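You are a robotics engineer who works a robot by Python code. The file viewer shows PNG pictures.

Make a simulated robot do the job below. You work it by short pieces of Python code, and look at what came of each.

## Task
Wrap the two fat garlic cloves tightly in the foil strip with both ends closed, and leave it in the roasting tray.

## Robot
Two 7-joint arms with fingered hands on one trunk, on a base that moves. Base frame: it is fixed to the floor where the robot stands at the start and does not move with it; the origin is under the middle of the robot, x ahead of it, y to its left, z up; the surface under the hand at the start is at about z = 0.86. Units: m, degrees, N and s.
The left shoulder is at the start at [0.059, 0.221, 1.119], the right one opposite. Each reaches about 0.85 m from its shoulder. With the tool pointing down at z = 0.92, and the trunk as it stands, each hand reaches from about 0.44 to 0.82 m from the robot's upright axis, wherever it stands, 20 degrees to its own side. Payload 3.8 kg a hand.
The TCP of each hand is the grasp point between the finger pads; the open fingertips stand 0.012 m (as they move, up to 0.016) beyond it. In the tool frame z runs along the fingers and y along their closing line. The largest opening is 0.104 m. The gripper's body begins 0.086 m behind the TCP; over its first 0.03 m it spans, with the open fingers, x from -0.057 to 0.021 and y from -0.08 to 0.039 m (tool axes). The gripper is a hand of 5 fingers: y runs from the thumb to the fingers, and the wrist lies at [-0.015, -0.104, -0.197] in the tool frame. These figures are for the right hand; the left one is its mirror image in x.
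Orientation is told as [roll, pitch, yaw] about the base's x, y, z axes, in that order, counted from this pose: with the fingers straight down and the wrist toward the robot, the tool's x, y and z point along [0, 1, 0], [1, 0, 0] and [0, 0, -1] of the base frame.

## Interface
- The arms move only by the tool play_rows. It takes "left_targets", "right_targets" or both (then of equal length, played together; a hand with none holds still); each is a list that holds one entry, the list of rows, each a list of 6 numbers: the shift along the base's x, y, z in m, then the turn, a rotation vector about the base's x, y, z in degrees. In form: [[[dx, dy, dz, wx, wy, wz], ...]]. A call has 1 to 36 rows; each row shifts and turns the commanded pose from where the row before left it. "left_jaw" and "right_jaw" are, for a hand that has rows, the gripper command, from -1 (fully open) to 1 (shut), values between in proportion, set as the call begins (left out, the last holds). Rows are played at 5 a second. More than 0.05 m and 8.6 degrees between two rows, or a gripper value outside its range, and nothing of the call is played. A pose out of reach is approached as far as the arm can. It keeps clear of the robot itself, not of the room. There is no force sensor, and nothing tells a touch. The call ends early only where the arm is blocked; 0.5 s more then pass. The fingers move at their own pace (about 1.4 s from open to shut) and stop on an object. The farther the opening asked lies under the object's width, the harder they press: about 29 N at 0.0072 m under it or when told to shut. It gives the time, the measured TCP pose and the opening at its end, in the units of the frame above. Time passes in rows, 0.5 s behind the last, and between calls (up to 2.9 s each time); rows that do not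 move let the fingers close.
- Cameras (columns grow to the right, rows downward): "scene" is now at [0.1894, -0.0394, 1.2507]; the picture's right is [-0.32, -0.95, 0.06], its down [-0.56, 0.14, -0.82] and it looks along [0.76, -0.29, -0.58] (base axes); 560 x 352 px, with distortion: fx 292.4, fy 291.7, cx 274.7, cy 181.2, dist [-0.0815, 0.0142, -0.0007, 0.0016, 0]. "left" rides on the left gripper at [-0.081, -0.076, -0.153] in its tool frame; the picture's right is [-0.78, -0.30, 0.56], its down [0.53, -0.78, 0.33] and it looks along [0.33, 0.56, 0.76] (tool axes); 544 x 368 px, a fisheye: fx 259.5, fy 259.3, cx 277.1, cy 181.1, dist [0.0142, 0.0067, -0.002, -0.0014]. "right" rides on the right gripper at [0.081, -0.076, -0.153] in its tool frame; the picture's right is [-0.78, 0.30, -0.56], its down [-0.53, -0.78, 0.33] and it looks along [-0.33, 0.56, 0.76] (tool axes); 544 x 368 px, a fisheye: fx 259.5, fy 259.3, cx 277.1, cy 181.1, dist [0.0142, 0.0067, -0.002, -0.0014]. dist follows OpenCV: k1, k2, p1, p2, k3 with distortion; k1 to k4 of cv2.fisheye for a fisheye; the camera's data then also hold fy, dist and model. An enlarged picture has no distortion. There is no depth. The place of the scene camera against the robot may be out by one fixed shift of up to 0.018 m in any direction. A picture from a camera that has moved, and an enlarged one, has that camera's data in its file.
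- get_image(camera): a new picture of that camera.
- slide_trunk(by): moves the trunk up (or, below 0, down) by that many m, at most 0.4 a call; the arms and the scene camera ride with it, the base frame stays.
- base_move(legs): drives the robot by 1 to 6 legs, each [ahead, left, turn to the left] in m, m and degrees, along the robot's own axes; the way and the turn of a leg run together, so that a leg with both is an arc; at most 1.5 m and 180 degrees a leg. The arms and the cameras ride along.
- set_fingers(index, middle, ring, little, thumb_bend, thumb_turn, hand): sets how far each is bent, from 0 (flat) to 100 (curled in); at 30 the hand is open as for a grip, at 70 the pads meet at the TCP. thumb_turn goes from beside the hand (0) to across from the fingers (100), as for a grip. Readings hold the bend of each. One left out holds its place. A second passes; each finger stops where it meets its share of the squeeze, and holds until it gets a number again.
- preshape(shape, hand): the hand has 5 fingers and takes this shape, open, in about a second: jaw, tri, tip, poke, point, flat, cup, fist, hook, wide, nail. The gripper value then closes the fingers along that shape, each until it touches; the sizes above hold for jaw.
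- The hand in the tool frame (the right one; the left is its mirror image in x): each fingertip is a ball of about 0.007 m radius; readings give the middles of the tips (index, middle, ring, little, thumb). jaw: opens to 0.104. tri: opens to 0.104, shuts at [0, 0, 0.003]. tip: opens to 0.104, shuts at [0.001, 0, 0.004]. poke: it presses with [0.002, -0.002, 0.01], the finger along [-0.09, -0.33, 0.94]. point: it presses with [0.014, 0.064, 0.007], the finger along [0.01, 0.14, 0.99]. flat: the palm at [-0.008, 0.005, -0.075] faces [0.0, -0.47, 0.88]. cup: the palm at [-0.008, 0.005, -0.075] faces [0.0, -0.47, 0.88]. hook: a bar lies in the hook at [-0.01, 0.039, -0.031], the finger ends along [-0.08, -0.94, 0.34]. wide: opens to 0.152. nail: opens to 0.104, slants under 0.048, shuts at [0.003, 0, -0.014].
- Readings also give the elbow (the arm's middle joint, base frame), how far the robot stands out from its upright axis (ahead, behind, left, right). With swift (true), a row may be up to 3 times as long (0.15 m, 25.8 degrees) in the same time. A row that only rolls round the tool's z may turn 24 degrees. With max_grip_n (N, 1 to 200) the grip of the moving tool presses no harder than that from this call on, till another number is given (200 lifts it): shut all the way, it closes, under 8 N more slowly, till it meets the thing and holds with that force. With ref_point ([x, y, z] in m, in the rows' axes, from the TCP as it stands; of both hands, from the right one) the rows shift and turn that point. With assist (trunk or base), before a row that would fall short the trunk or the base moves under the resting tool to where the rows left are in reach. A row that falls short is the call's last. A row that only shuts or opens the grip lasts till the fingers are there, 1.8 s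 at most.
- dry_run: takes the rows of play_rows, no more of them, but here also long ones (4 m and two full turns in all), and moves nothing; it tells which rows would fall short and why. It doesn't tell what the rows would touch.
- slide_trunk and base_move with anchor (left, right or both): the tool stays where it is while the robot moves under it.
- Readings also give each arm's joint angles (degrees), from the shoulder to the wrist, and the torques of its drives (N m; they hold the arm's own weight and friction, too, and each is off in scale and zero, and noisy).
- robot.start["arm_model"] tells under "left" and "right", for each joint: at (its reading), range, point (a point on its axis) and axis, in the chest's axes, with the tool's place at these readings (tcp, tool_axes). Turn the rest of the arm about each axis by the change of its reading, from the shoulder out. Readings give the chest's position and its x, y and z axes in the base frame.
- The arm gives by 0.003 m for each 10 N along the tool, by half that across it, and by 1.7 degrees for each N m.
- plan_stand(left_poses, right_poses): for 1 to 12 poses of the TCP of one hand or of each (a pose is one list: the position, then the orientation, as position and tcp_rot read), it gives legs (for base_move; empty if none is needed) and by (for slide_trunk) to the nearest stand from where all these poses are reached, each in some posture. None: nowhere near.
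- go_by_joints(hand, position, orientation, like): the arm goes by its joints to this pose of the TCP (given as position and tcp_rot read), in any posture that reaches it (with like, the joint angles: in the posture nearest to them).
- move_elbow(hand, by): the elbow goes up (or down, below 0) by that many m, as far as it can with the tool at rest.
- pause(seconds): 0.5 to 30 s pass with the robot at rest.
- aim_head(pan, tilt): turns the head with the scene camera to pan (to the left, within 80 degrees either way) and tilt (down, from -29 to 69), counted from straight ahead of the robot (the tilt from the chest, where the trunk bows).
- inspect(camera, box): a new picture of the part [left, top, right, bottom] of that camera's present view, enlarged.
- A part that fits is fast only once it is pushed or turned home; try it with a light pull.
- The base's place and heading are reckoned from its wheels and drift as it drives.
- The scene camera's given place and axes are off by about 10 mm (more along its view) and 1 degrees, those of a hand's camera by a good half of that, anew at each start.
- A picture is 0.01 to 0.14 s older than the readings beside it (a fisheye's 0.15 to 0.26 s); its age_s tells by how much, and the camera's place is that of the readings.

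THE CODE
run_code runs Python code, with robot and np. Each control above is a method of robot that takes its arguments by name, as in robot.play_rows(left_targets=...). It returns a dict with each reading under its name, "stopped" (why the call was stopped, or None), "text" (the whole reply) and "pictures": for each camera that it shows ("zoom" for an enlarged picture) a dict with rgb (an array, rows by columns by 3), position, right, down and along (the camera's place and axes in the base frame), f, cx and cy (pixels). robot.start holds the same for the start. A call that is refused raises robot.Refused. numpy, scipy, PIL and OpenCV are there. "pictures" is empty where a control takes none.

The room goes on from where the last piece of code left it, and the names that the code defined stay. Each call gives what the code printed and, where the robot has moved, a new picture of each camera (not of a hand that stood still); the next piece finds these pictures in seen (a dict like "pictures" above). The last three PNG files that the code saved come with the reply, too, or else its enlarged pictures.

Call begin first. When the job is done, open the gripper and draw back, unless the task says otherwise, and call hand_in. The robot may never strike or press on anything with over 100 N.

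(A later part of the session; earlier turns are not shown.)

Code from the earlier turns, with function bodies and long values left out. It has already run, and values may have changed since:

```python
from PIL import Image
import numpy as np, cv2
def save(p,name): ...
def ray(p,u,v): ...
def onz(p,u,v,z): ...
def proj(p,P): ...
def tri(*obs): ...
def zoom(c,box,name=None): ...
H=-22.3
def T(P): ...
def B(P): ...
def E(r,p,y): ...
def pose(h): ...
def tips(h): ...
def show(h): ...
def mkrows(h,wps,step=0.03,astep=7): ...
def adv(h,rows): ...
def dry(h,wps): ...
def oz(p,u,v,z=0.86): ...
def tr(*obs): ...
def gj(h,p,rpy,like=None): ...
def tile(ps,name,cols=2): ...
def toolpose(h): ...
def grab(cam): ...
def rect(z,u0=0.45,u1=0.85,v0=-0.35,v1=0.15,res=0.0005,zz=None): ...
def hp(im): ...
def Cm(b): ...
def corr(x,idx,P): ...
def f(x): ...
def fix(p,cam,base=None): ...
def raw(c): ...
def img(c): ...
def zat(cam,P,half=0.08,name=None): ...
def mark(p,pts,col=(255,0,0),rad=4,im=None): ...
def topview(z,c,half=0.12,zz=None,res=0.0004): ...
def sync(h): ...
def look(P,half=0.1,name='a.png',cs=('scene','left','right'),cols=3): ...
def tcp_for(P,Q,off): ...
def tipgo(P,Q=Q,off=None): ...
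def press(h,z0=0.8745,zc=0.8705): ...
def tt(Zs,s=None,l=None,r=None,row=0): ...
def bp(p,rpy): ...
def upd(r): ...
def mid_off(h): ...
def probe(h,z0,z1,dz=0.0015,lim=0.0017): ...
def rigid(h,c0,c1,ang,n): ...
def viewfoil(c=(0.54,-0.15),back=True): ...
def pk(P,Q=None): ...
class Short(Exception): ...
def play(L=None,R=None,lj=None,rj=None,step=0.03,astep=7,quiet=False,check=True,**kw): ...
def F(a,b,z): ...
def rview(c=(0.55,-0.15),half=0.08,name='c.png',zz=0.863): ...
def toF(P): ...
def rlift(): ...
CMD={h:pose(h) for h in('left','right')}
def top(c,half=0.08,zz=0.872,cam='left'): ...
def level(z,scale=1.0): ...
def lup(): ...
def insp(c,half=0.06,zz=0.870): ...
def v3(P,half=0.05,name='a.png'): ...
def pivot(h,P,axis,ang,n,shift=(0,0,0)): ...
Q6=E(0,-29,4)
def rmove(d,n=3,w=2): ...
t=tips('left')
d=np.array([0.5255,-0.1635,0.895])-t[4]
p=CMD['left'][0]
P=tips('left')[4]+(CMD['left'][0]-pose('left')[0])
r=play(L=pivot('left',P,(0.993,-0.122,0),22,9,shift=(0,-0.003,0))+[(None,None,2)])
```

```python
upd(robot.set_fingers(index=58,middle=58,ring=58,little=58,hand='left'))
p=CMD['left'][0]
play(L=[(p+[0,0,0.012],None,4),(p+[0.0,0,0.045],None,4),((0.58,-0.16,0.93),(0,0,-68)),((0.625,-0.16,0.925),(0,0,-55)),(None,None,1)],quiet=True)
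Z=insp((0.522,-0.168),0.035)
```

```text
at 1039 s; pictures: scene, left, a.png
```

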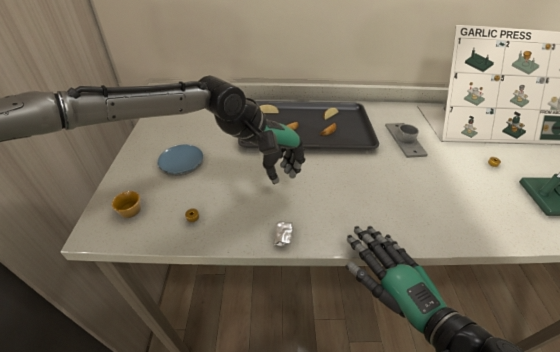

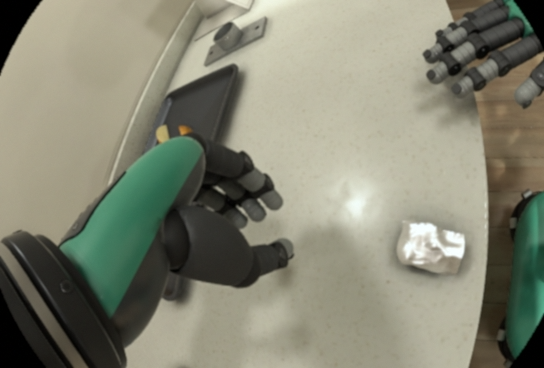

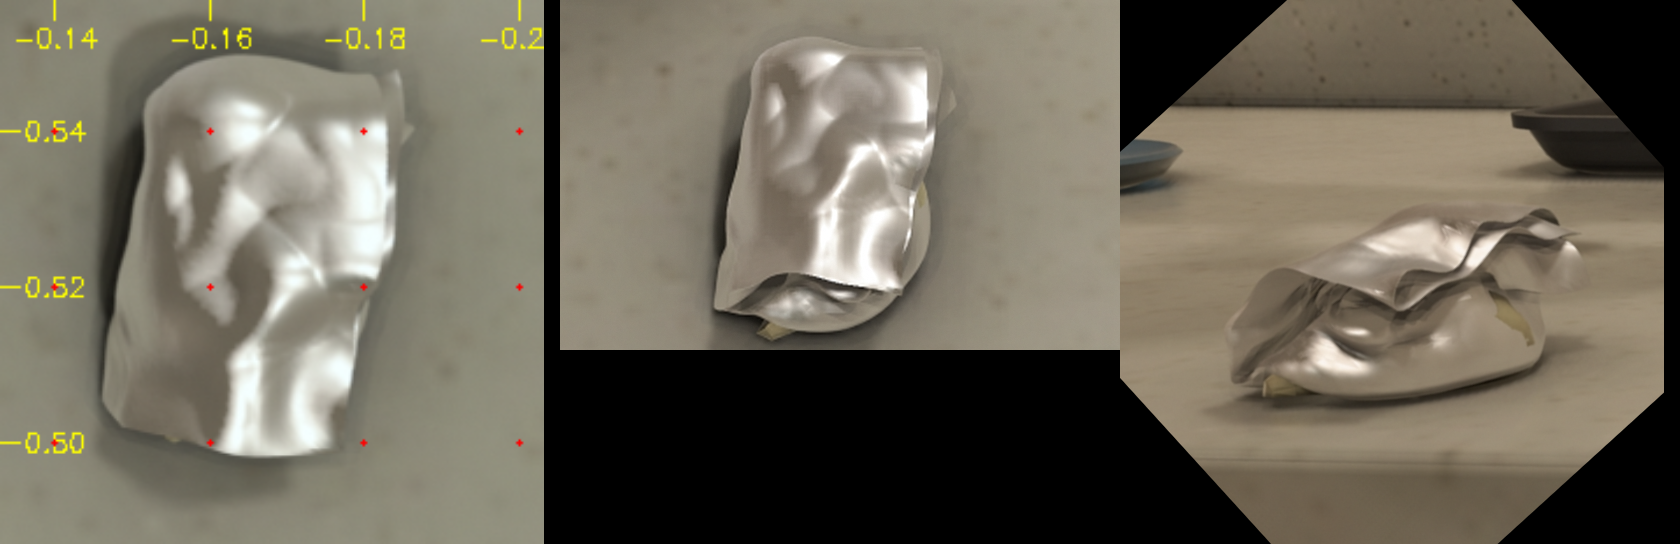

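```python
play(L=[((0.66,-0.10,1.0),(0,-25,-25)),(None,None,2)],quiet=True)
zs=zat('scene',(0.92,-0.25,0.87),0.26); zl=zat('left',(0.92,-0.25,0.87),0.2)
print(T(zl['position']))
im=rect(zs,0.76,1.10,-0.50,0.0,0.0006,0.865).copy()
for u in np.arange(0.78,1.1,0.04):
    y=int((1.10-u)/0.0006); cv2.putText(im,'%.2f'%u,(2,y+4),0,0.4,(255,0,0),1)
    for v in np.arange(-0.48,0.0,0.04):
        x=int((0.0-v)/0.0006); cv2.circle(im,(x,y),1,(255,0,0),-1)
for v in np.arange(-0.48,0.0,0.04):
    x=int((0.0-v)/0.0006); cv2.putText(im,'%.2f'%v,(x-18,12),0,0.4,(255,0,0),1)
Image.fromarray(im).save('b.png')
tile([zs,zl],'a.png',2)
```

```text
[ 0.5137 -0.1206  1.1071]
at 1040 s; pictures: scene, left, b.png, a.png
```

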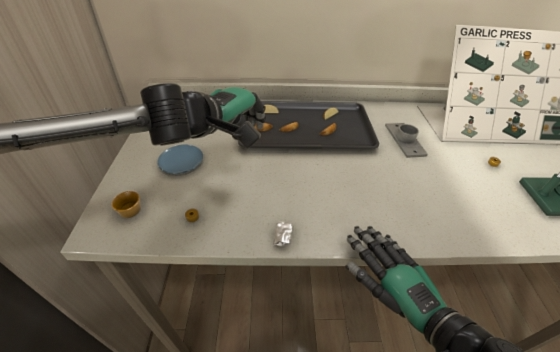

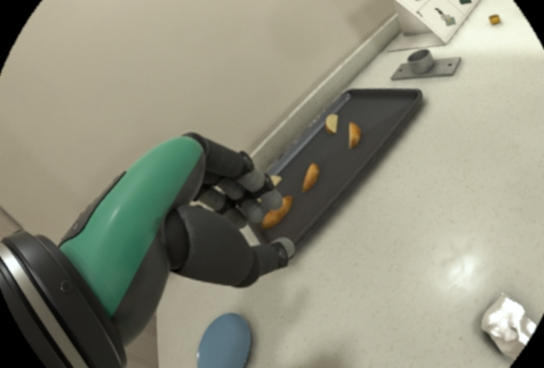

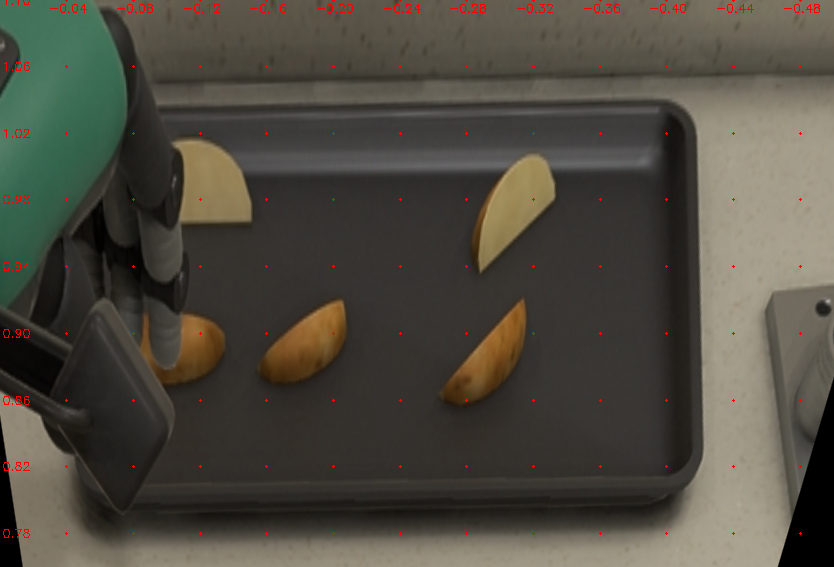

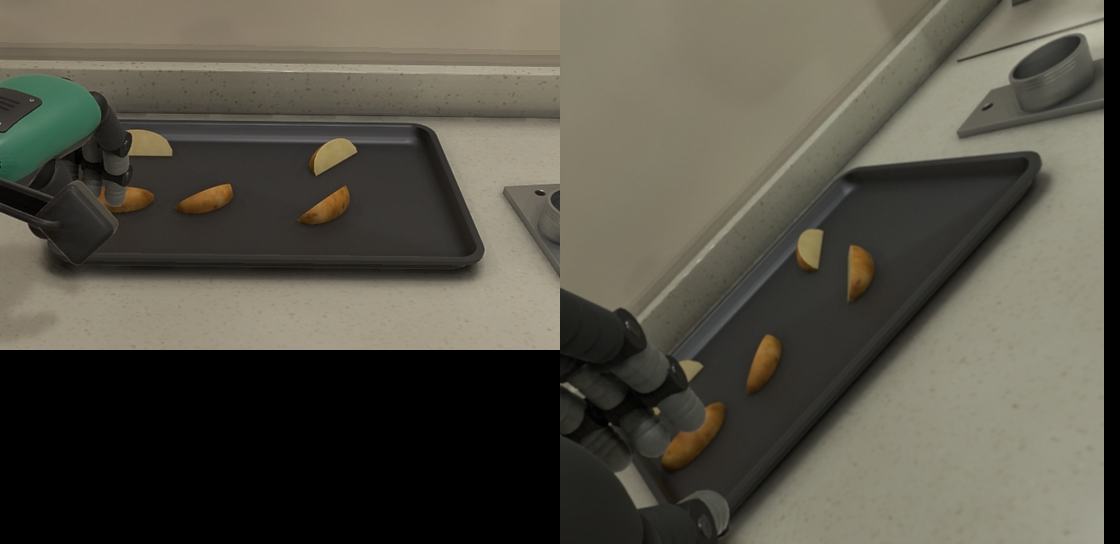

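```python
print('rim near right',tr((zs,481,258),(zl,1038-560,156)))
print('rim far right',tr((zs,431,126),(zl,846-560,170)))
print('wedge3 near tip',tr((zs,297,221),(zl,849-560,302)))
print('wedge3 far tip',tr((zs,346,186),(zl,851-560,246)))
print('wedge2 left tip',tr((zs,177,210),(zl,749-560,394)))
print('wedge2 right tip',tr((zs,230,184),(zl,768-560,335)))
print('wedge5 near tip',tr((zs,316,176),(zl,817-560,269)))
for yaw in (-98,-60,-30,0):
  for tgt in ((0.83,-0.24,0.877),(0.87,-0.35,0.877)):
    R=E(0,0,yaw)
    pb=B(np.array(tgt)); 
    r=robot.plan_stand(left_poses=[list(map(float,pb))+[0,0,float(yaw+H)]])
    print(yaw,tgt,r['text'][:160].replace('\n',' | '))
r=upd(robot.pause(seconds=0.5)); print(r['text'])
```

```text
rim near right (array([ 0.8012, -0.4102,  0.8757]), [0.0013, 0.0013])
rim far right (array([ 1.0209, -0.411 ,  0.8744]), [0.0016, 0.0016])
wedge3 near tip (array([ 0.8631, -0.2636,  0.8653]), [0.0009, 0.0009])
wedge3 far tip (array([ 0.9033, -0.3105,  0.8763]), [0.0005, 0.0005])
wedge2 left tip (array([ 0.8761, -0.1562,  0.8657]), [0.0011, 0.0011])
wedge2 right tip (array([ 0.8978, -0.2041,  0.8791]), [0.0002, 0.0002])
wedge5 near tip (array([ 0.9376, -0.288 ,  0.8651]), [0.0009, 0.0009])
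-98 (0.83, -0.24, 0.877) legs: [[0.3, -0.075, 0.0]] | by: -0.1
-98 (0.87, -0.35, 0.877) legs: [[0.375, -0.075, 0.0]] | by: -0.1
-60 (0.83, -0.24, 0.877) legs: [[0.225, -0.075, 0.0]] | by: -0.1
-60 (0.87, -0.35, 0.877) legs: [[0.3, -0.075, 0.0]] | by: -0.1
-30 (0.83, -0.24, 0.877) legs: [[0.15, -0.075, 0.0]] | by: -0.2
-30 (0.87, -0.35, 0.877) legs: [[0.3, -0.15, 0.0]] | by: 0.0
0 (0.83, -0.24, 0.877) legs: [[0.15, -0.15, 0.0]] | by: -0.1
0 (0.87, -0.35, 0.877) legs: [[0.3, -0.15, 0.0]] | by: 0.0
time_s: 1040.9
left_position: [0.5738, -0.3451, 1.0008]
left_tcp_rot: [-0.2, -24.8, -47.1]
left_finger_gap: 0.0222
left_shape: fingers
left_bend: [57.0, 57.0, 57.0, 57.0, 67.0, 100.0]
left_fingertips: [[-0.0059, 0.0245, 0.0044], [0.0111, 0.0235, 0.0038], [0.0273, 0.0233, 0.001], [0.0425, 0.0262, -0.0126], [0.0002, -0.0128, 0.0027]]
left_joint angles: [87.4, 41.2, -96.3, 97.9, 29.4, -35.4, 65.2]
left_joint torques: [15.78, 0.75, 8.2, 0.45, -0.55, 0.49, -0.02]
left_elbow: [0.3764, 0.1075, 1.197]
right_position: [0.2842, -0.47, 0.8234]
right_tcp_rot: [0.0, -30.1, 2.5]
right_finger_gap: 0.0959
right_shape: flat
right_bend: [0.0, 0.0, 0.0, 3.0, 70.0, 0.0]
right_fingertips: [[0.0125, 0.096, -0.024], [-0.0095, 0.1058, -0.019], [-0.0327, 0.0975, -0.0238], [-0.0537, 0.0735, -0.0334], [0.0394, 0.056, -0.0471]]
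right_joint angles: [-21.5, 55.2, -20.5, 123.1, -27.1, -16.1, 66.7]
right_joint torques: [2.64, 5.02, 4.56, 7.81, -0.13, 0.29, 0.03]
right_elbow: [-0.2035, -0.5699, 1.0546]
trunk travel left (down, up): [-0.299, 0.158]
robot x, y, heading: [-0.0185, -0.1546, -21.9]
stands out: [0.668, 0.367, 0.46, 0.535]
chest position: [-0.0268, -0.152, 1.2281]
chest axes: [[0.9256, -0.3724, -0.0672], [0.3733, 0.9277, 0.0], [0.0624, -0.0251, 0.9977]]
head pan, tilt: [0.1, 39.9]
at 1041 s; pictures: scene
```

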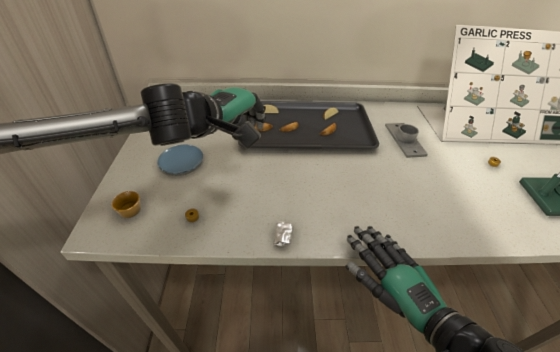

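```python
for yaw in (-70,-55,-40,-25):
    for u in (0.66,0.68,0.70):
        import io,contextlib
        with contextlib.redirect_stdout(io.StringIO()):
            t=dry('left',[((0.62,-0.17,0.93),(0,0,yaw)),((u,-0.17,0.92),None),((u,-0.17,0.875),None)])['text']
        print(yaw,u,t.split('\n')[0][:90])
play(L=[((0.60,-0.12,0.98),(0,0,-60)),((0.55,-0.12,0.99),(0,35,-100)),(None,None,2)],quiet=True)
b=raw('left'); p=fix(b,'left'); im=p['rgb'].copy()
for du,col in ((0.15,(255,0,0)),(0.26,(255,255,0))):
    for z in np.arange(0.3,1.01,0.05):
        c=proj(p,B(np.array([0.04+du,-0.15,z])))[0]; cv2.circle(im,(int(c[0]),int(c[1])),3 if abs(z-0.85)<0.01 else 1,col,-1)
Image.fromarray(cv2.resize(im,None,fx=2,fy=2)).save('a.png'); print(T(p['position']))
```

```text
-70 0.66 every row is in reach
-70 0.68 every row is in reach
-70 0.7 left hand would fall short: row 3, 4 (row 3: the arm is stretched; short by 0.012 m and 0.
-55 0.66 every row is in reach
-55 0.68 every row is in reach
-55 0.7 every row is in reach
-40 0.66 every row is in reach
-40 0.68 every row is in reach
-40 0.7 every row is in reach
-25 0.66 every row is in reach
-25 0.68 every row is in reach
-25 0.7 every row is in reach
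[ 0.4655 -0.1315  1.1537]
at 1045 s; pictures: scene, left, a.png
```

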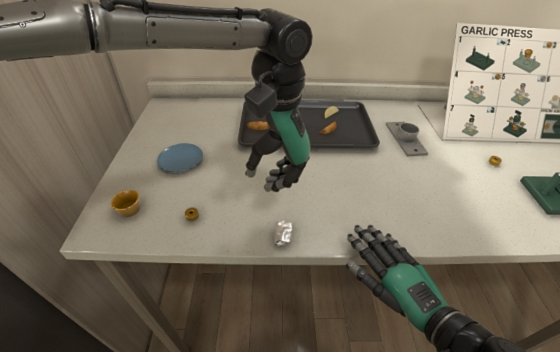

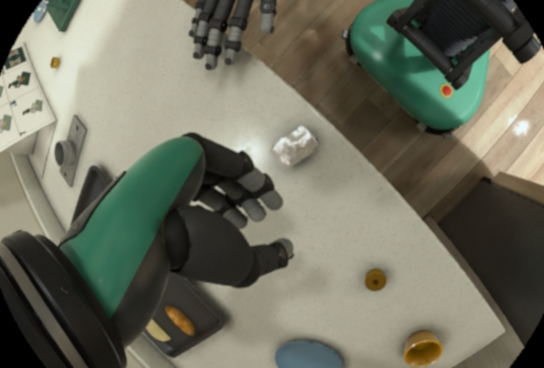

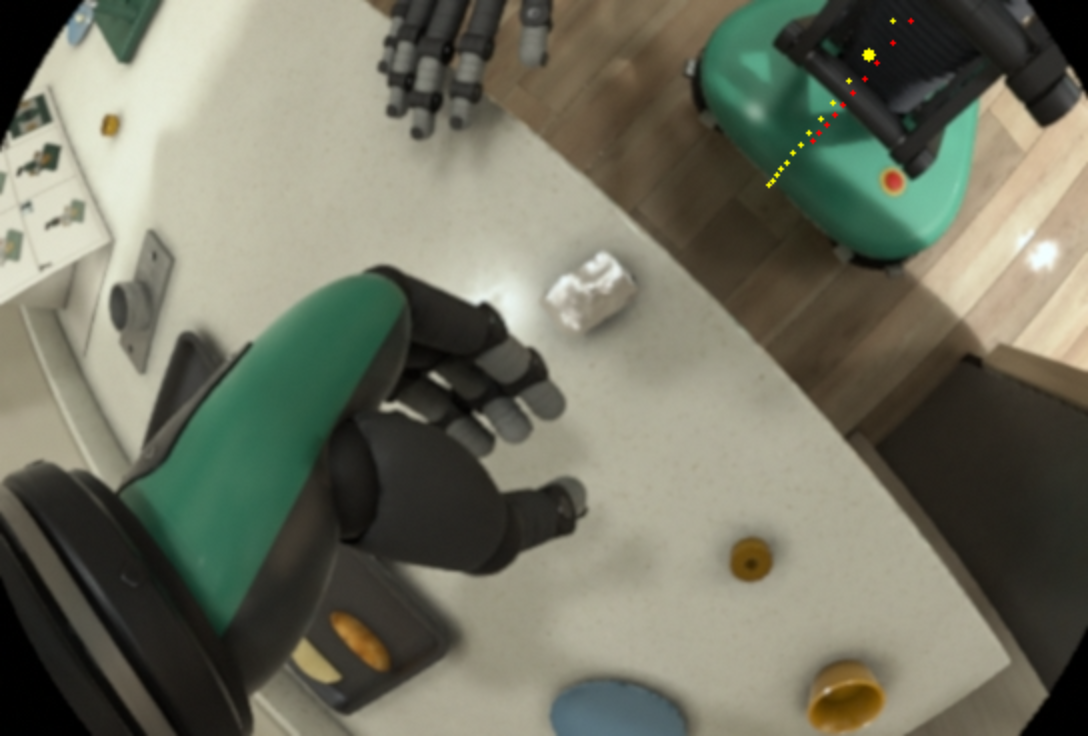

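```python
pA=p
play(L=[((0.50,-0.08,0.95),(0,35,-100)),((0.44,-0.02,0.93),(0,38,-100)),(None,None,2)],quiet=True)
b=raw('left'); pB=fix(b,'left'); print(T(pB['position']))
tile([cv2.resize(pA['rgb'],None,fx=1.5,fy=1.5),cv2.resize(pB['rgb'],None,fx=1.5,fy=1.5)],'a.png',2)
```

```text
[ 0.3543 -0.041   1.0907]
at 1046 s; pictures: scene, left, a.png
```

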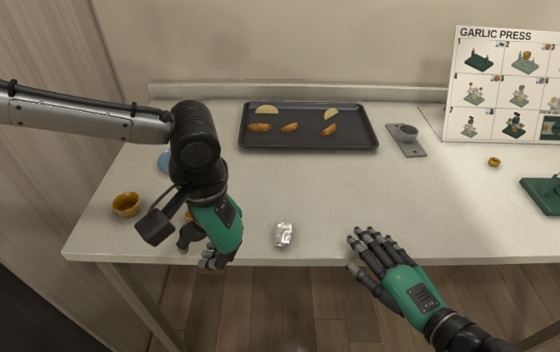

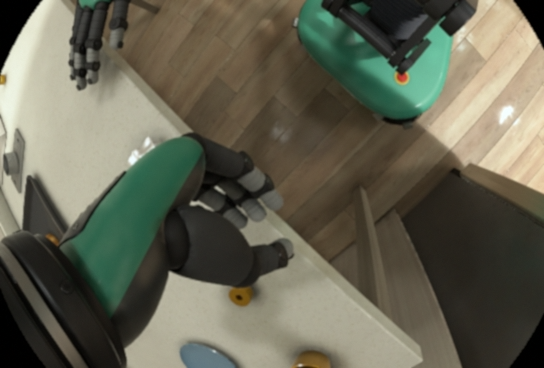

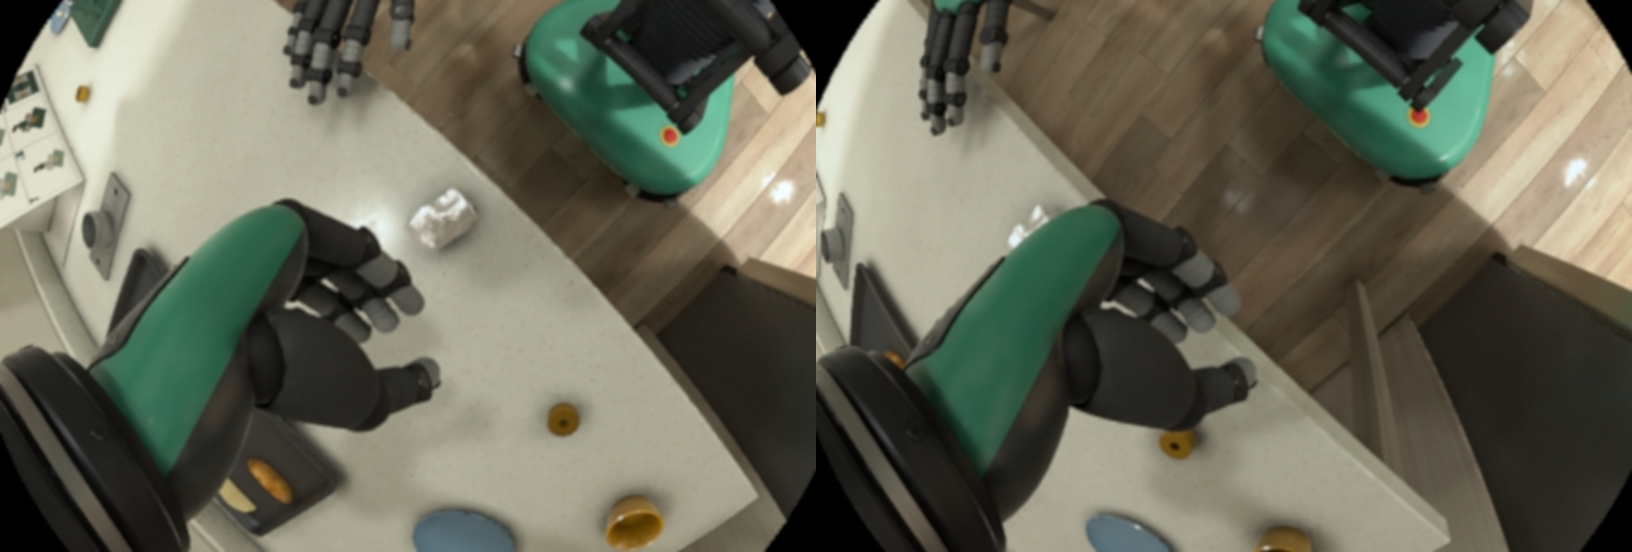

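```python
print('hinge L',tr((pA,686/1.5,124/1.5),(pB,(1419-816)/1.5,101/1.5)))
print('hinge R',tr((pA,590/1.5,33/1.5),(pB,(1308-816)/1.5,8/1.5)))
print('estop',tr((pA,670/1.5,136/1.5),(pB,(1419-816)/1.5,117/1.5)))
play(L=[((0.50,-0.09,0.96),(0,15,-95)),((0.53,-0.166,0.93),(0,0,-98)),(None,None,2)],lj=0.05,max_grip_n=1)
```

```text
hinge L (array([ 0.1684, -0.0318,  0.485 ]), [0.0002, 0.0002])
hinge R (array([ 0.173 , -0.257 ,  0.4852]), [0.0003, 0.0003])
estop (array([ 0.1279, -0.0071,  0.2753]), [0.0015, 0.0015])
left [ 0.5321 -0.1655  0.9319] [ -0.2   0.2 -98. ] gap 0.0487 bend [51.0, 51.0, 51.0, 51.0, 52.0, 100.0] elbow [0.346 0.176 1.198] q [89.4, 25.9, -99.4, 78.9, 119.6, -54.5, -58.0] t 1048.4
   err [0.0021 0.0005 0.0019] [0.2 0.2 0. ]
at 1048 s; pictures: scene, left
```

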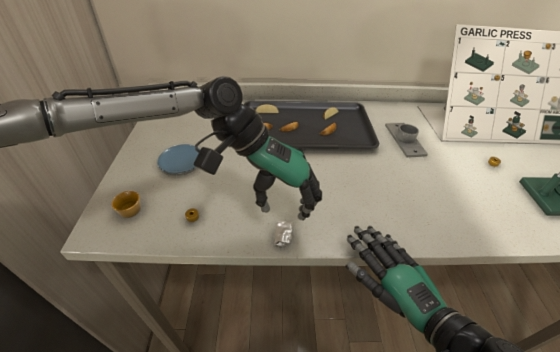

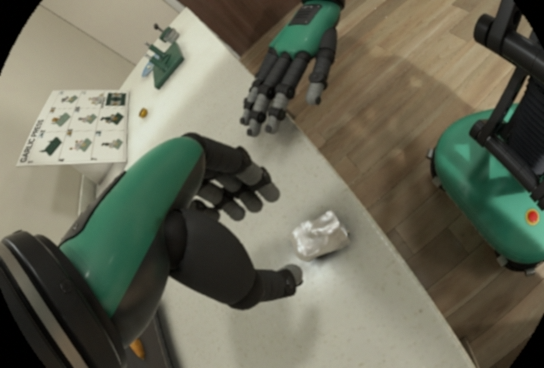

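```python
e=pose('left')[0]-CMD['left'][0]
play(L=[((0.524-e[0],-0.1665-e[1],0.885),(0,-1.5,-98),7),(None,None,1)],quiet=True)
e=pose('left')[0]-CMD['left'][0]; dz=0.8688-tips('left')[[0,1,4],2].min(); p=CMD['left'][0]
play(L=[((0.524-e[0],-0.1665-e[1],p[2]+dz),None,5),(None,None,2)])
print(np.round(tips('left'),4))
Z=v3((0.524,-0.167,0.873),0.045)
```

```text
left [ 0.5244 -0.1668  0.8738] [ -0.   -1.4 -97.9] gap 0.0487 bend [51.0, 51.0, 51.0, 51.0, 52.0, 100.0] elbow [0.342 0.175 1.167] q [82.6, 25.1, -100.3, 76.4, 118.5, -49.7, -62.7] t 1051.8
   err [ 0.0013 -0.0001  0.001 ] [ 0.1 -0.   0.1]
[[ 0.5149 -0.1966  0.8709]
 [ 0.5307 -0.2001  0.8702]
 [ 0.547  -0.2025  0.8734]
 [ 0.5609 -0.2059  0.8876]
 [ 0.5293 -0.1351  0.87  ]]
at 1052 s; pictures: scene, left, a.png
```

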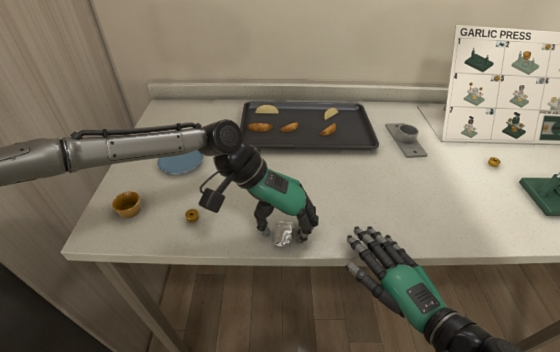

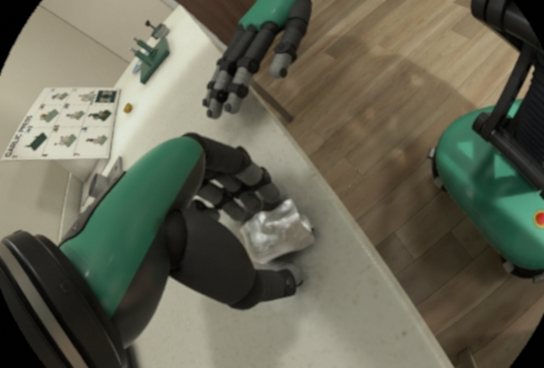

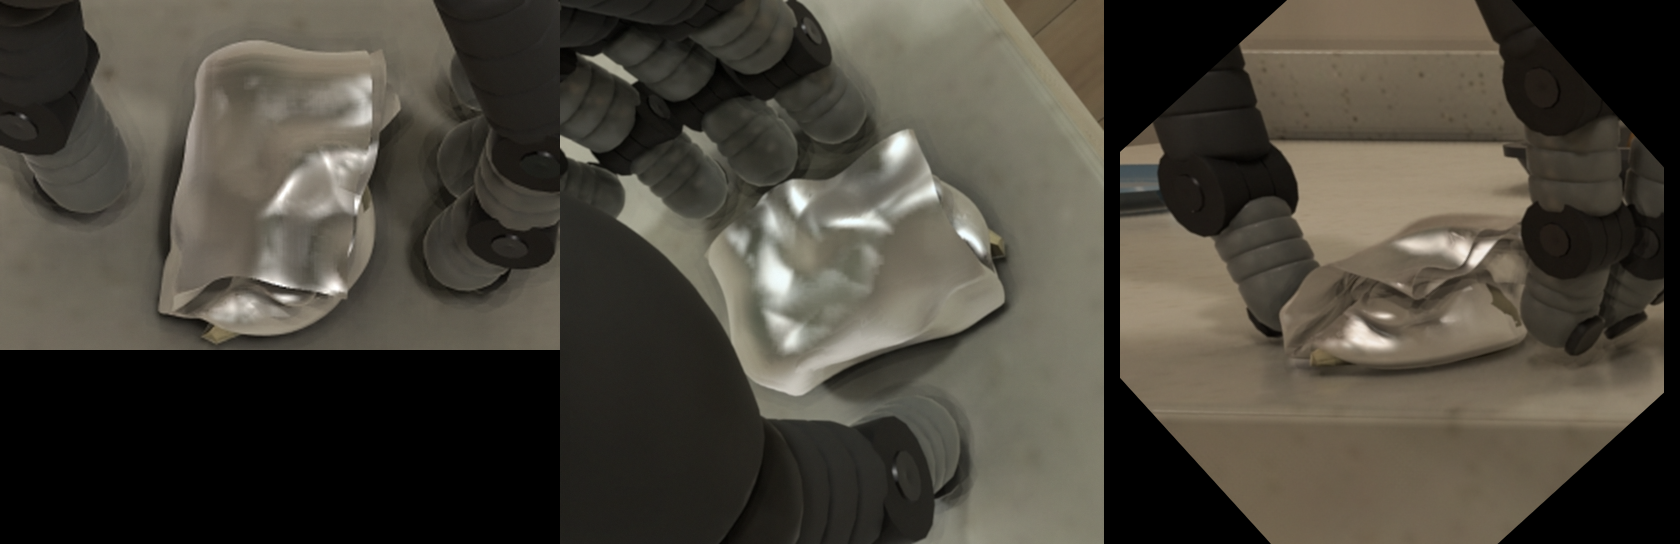

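```python
p=CMD['left'][0]; play(L=[(p+[-0.002,0,-0.0012],None,2),(None,None,2)],max_grip_n=1,quiet=True)
upd(robot.set_fingers(index=58,middle=59,ring=48,little=48,thumb_bend=58,hand='left')); upd(robot.pause(seconds=1.0)); show('left')
print(np.round(tips('left')[[0,1,4]],4))
v3((0.524,-0.167,0.873),0.04,'b.png')
upd(robot.set_fingers(index=59.5,middle=61,thumb_bend=60.5,hand='left')); upd(robot.pause(seconds=0.6)); show('left')
print(np.round(tips('left')[[0,1,4]],4))
Z=v3((0.524,-0.167,0.873),0.04)
```

```text
left [ 0.5216 -0.1673  0.8717] [  0.1  -1.2 -98. ] gap 0.0456 bend [55.0, 54.0, 48.0, 51.0, 50.0, 100.0] elbow [0.342 0.172 1.167] q [82.7, 25.2, -100.5, 76.9, 118.1, -49.5, -62.3] t 1055.2
[[ 0.5112 -0.1929  0.8687]
 [ 0.5289 -0.1962  0.868 ]
 [ 0.5275 -0.1351  0.8679]]
left [ 0.5214 -0.1674  0.8714] [  0.   -1.3 -98. ] gap 0.0413 bend [58.0, 58.0, 48.0, 51.0, 50.0, 100.0] elbow [0.342 0.17  1.167] q [82.6, 25.3, -100.5, 76.9, 118.1, -49.5, -62.3] t 1057.1
[[ 0.512  -0.1891  0.8681]
 [ 0.5291 -0.1916  0.8679]
 [ 0.5269 -0.1353  0.8685]]
at 1057 s; pictures: scene, left, b.png, a.png
```

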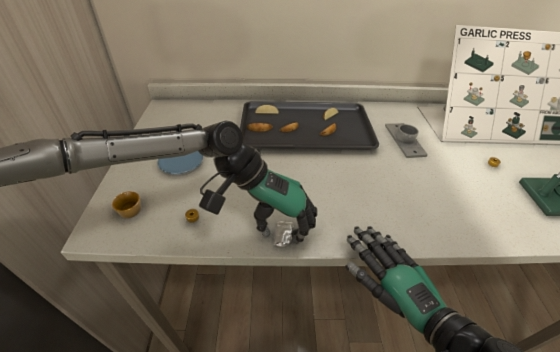

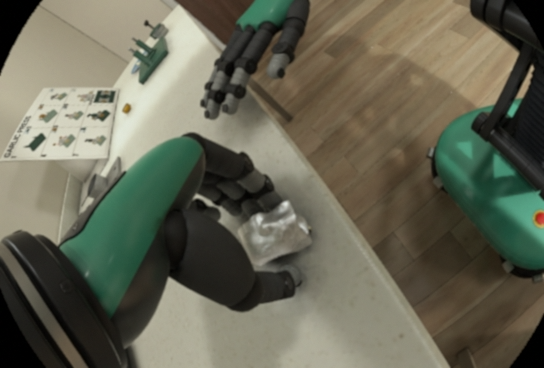

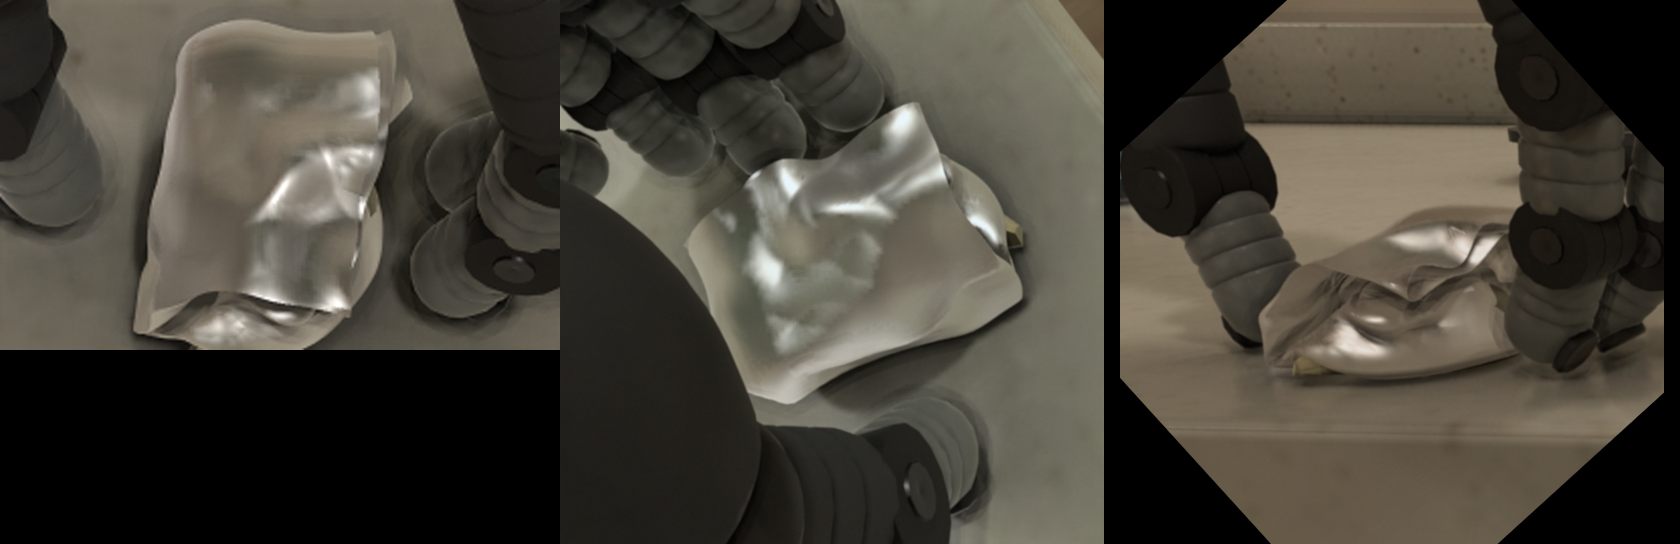

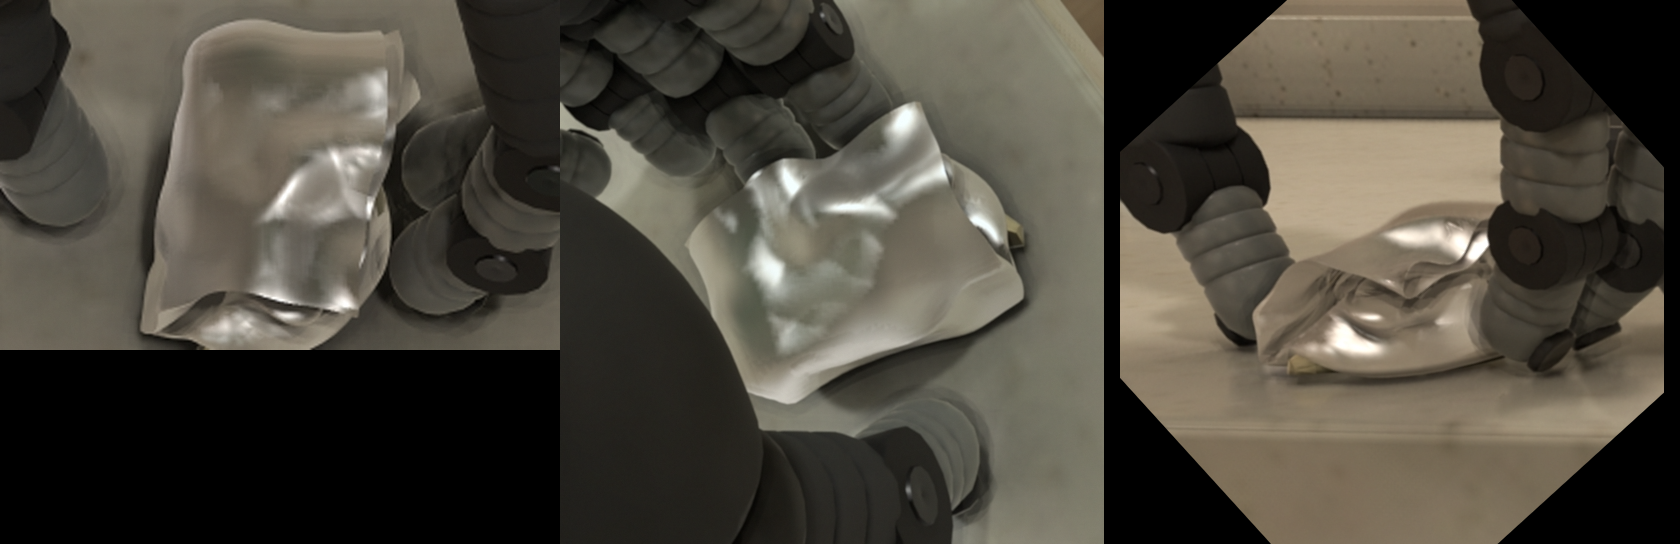

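```python
p=CMD['left'][0]; play(L=[(p+[0,0,0.0018],None,2),(None,None,2)],max_grip_n=2,quiet=True)
upd(robot.set_fingers(index=59,middle=61,thumb_bend=58,hand='left')); upd(robot.pause(seconds=1.0)); show('left')
print(np.round(tips('left')[[0,1,4]],4))
Z=v3((0.524,-0.167,0.873),0.04)
```

```text
left [ 0.5207 -0.1675  0.8738] [  0.   -1.3 -97.9] gap 0.0319 bend [59.0, 61.0, 48.0, 52.0, 57.0, 100.0] elbow [0.34  0.17  1.165] q [82.7, 25.4, -100.3, 77.1, 118.2, -49.5, -62.2] t 1060.3
[[ 0.512  -0.1879  0.87  ]
 [ 0.5284 -0.188   0.8703]
 [ 0.5245 -0.1431  0.8705]]
at 1060 s; pictures: scene, left, a.png
```

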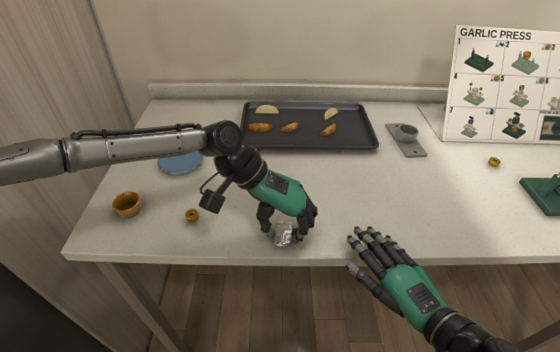

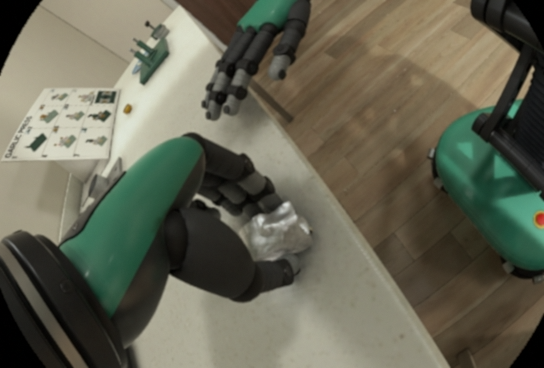

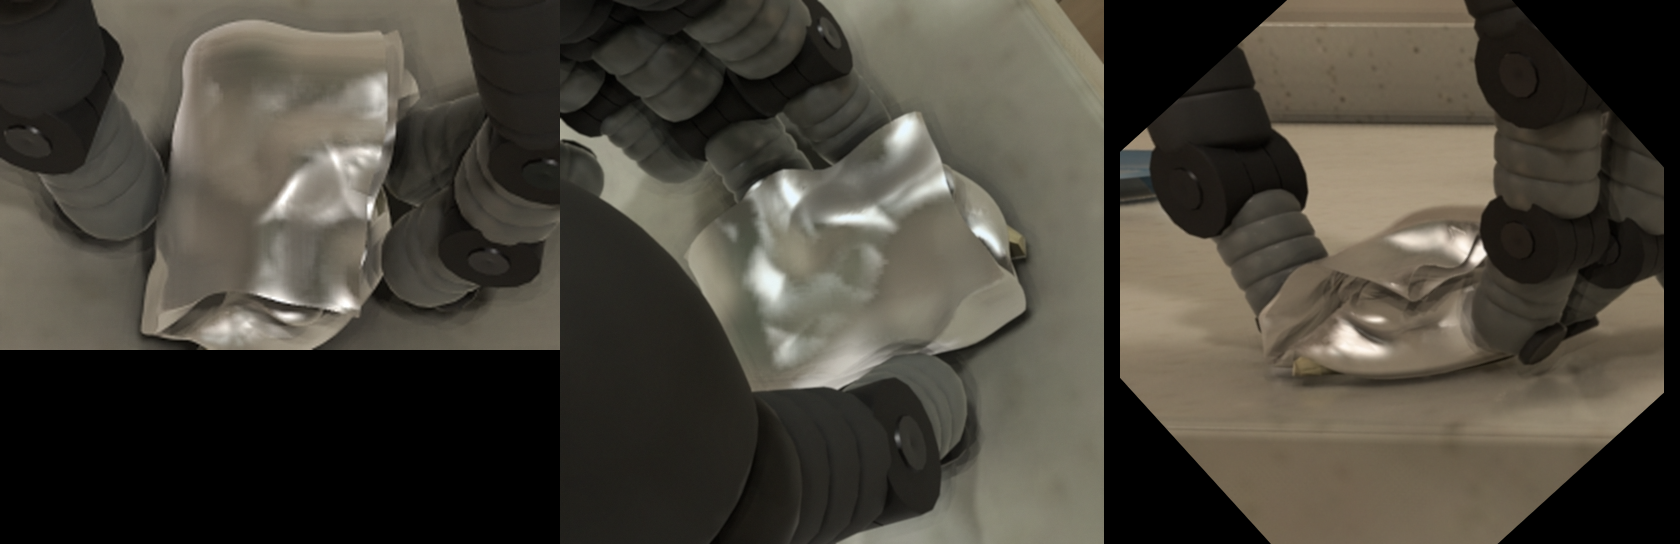

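```python
upd(robot.set_fingers(index=59.5,middle=63,thumb_bend=62,hand='left')); upd(robot.pause(seconds=0.8)); show('left')
print(np.round(tips('left')[[0,1,4]],4))
v3((0.524,-0.167,0.873),0.04,'b.png')
p=CMD['left'][0]; play(L=[(p+[0,0,0.008],None,6),(None,None,2)])
print(np.round(tips('left')[[0,1,4]],4))
Z=v3((0.524,-0.167,0.877),0.04)
```

```text
left [ 0.5207 -0.1675  0.8739] [  0.   -1.3 -97.9] gap 0.0257 bend [59.0, 63.0, 48.0, 52.0, 60.0, 100.0] elbow [0.34  0.17  1.165] q [82.7, 25.4, -100.3, 77.1, 118.2, -49.5, -62.2] t 1062.1
[[ 0.512  -0.1879  0.8701]
 [ 0.5295 -0.1859  0.8706]
 [ 0.522  -0.1489  0.8705]]
left [ 0.5223 -0.1658  0.8807] [  0.   -1.3 -97.9] gap 0.0254 bend [59.0, 63.0, 48.0, 52.0, 60.0, 100.0] elbow [0.34  0.177 1.171] q [83.4, 25.9, -99.9, 77.9, 118.1, -50.1, -61.5] t 1064.9
   err [ 0.0012  0.0008 -0.0007] [ 0.2 -0.   0.1]
[[ 0.5136 -0.1862  0.8769]
 [ 0.531  -0.1842  0.8774]
 [ 0.5236 -0.1472  0.8773]]
at 1065 s; pictures: scene, left, b.png, a.png
```

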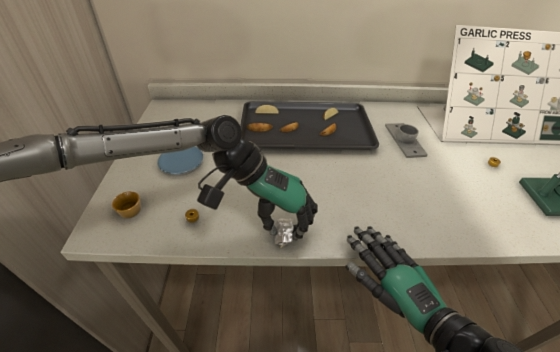

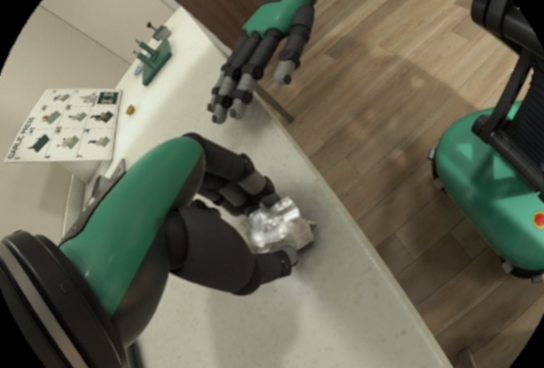

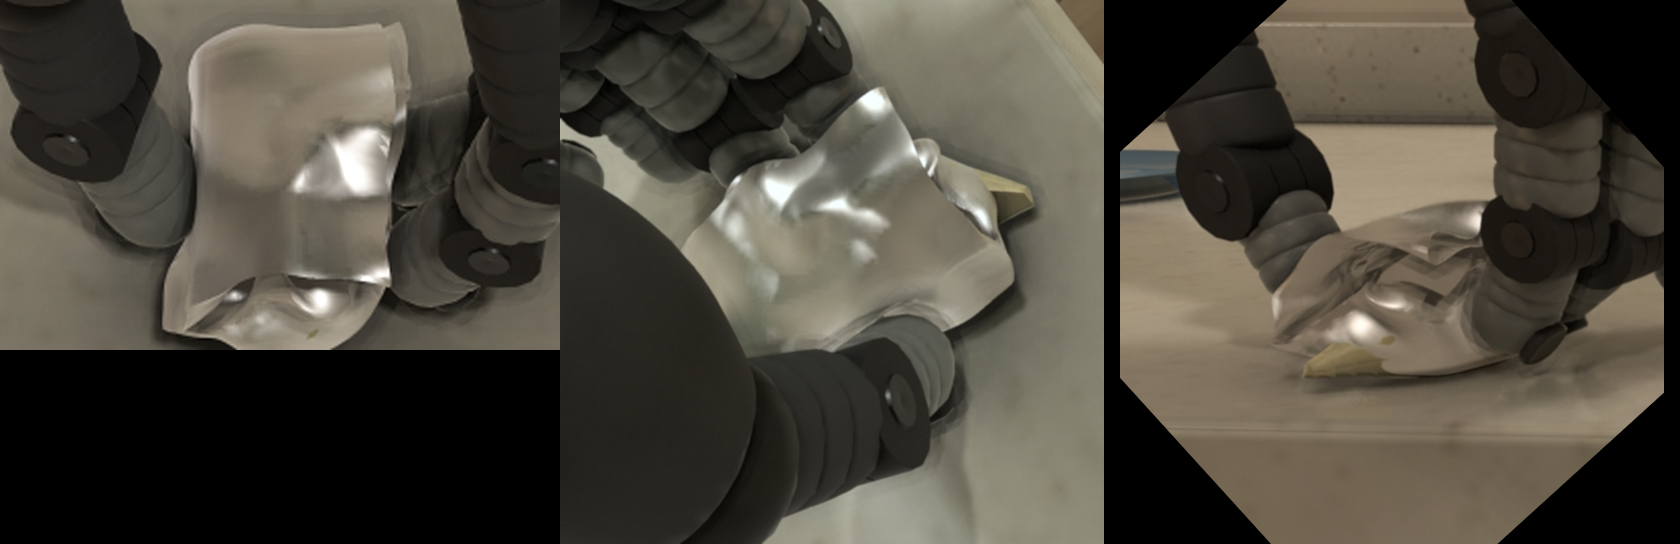

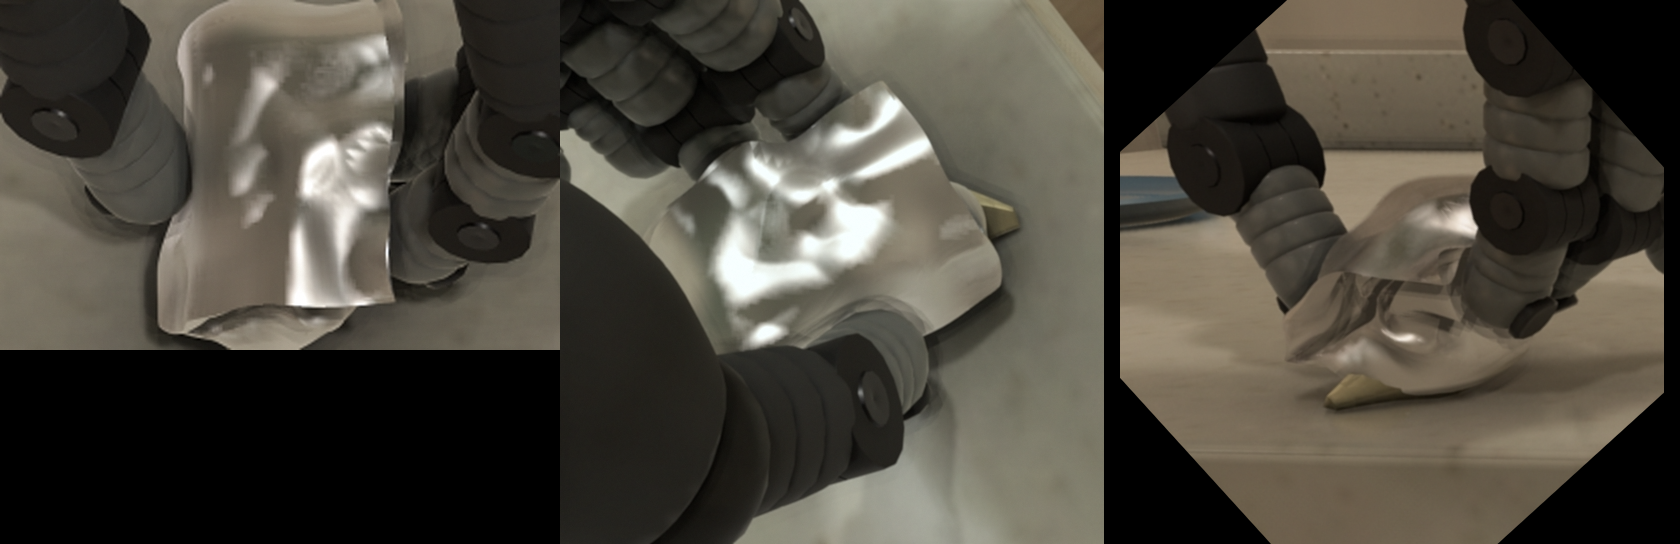

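```python
p=CMD['left'][0]; play(L=[(p+[0,0,-0.0075],None,6),(None,None,1)],quiet=True)
upd(robot.set_fingers(index=50,middle=50,thumb_bend=50,hand='left')); upd(robot.pause(seconds=0.6))
p=CMD['left'][0]
play(L=[(p+[0,0,0.045],None,6),((0.58,-0.16,0.93),(0,0,-68)),((0.625,-0.16,0.925),(0,0,-55)),(None,None,1)],quiet=True,max_grip_n=10)
Z=insp((0.522,-0.168),0.035)
```

```text
at 1075 s; pictures: scene, left, a.png
```

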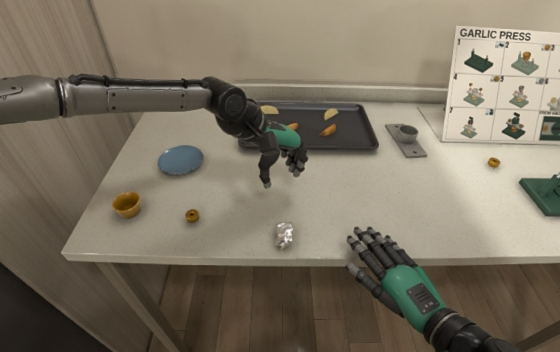

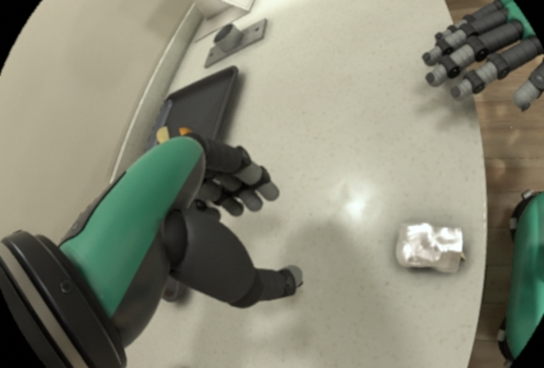

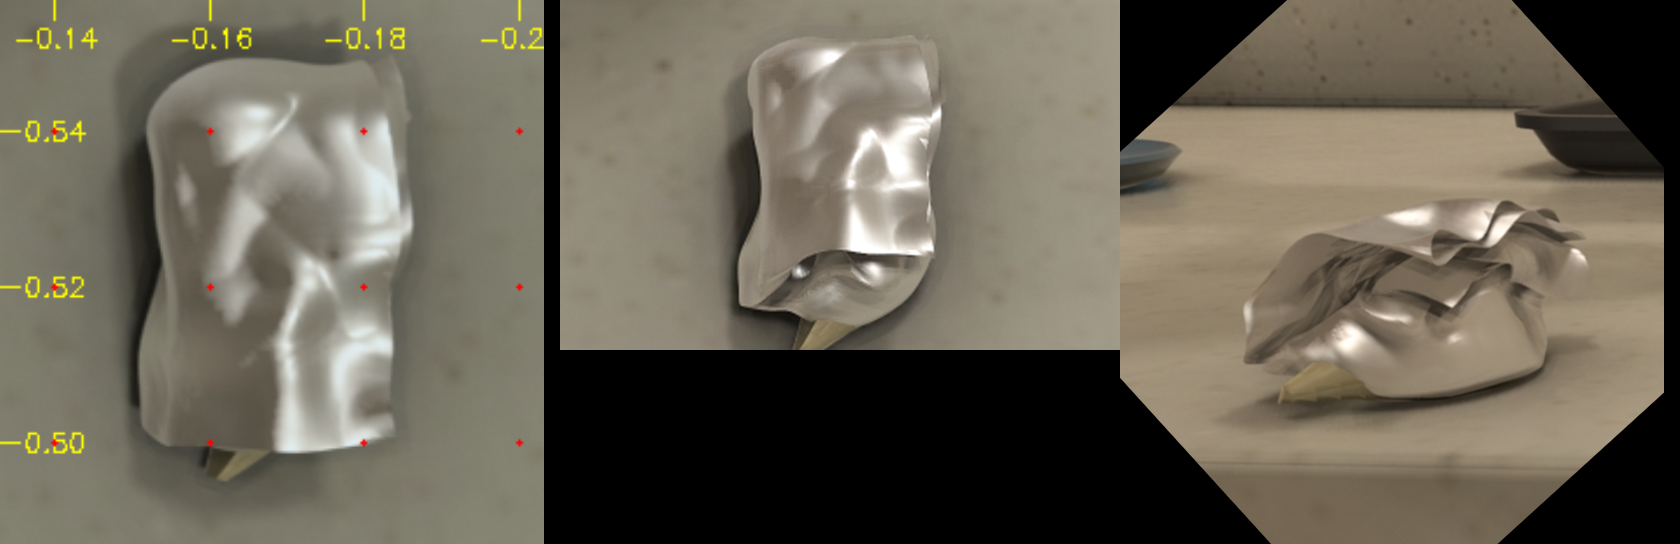

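```python
play(R=[tipgo((0.44,-0.28,0.905),E(0,-30,12)),tipgo((0.43,-0.22,0.87),Q6),tipgo((0.445,-0.160,0.860),Q6),(None,None,2)],quiet=True)
play(L=[((0.60,-0.165,0.915),(0,0,-72)),((0.566,-0.166,0.895),(0,0,-76),5),(None,None,1)],lj=0.9,quiet=True)
e=pose('left')[0]-CMD['left'][0]
play(L=[((0.566-e[0],-0.166-e[1],0.8745-e[2]),None,6),((0.545-e[0],-0.166-e[1],0.8745-e[2]),None,10),(None,None,2)])
print(np.round(tips('left')[[0,4]],4))
Z=v3((0.505,-0.166,0.87),0.05)
```

```text
left [ 0.5463 -0.1649  0.8745] [  0.1   0.1 -75.9] gap 0.0044 bend [68.0, 68.0, 68.0, 68.0, 68.0, 100.0] elbow [0.345 0.18  1.193] q [89.0, 26.6, -108.9, 82.5, 108.4, -34.9, -32.5] t 1083.9
   err [0.0017 0.0008 0.0008] [ 0.1 -0.1  0.1]
[[ 0.5427 -0.1747  0.8706]
 [ 0.5438 -0.1545  0.8709]]
at 1084 s; pictures: scene, right, left, a.png
```

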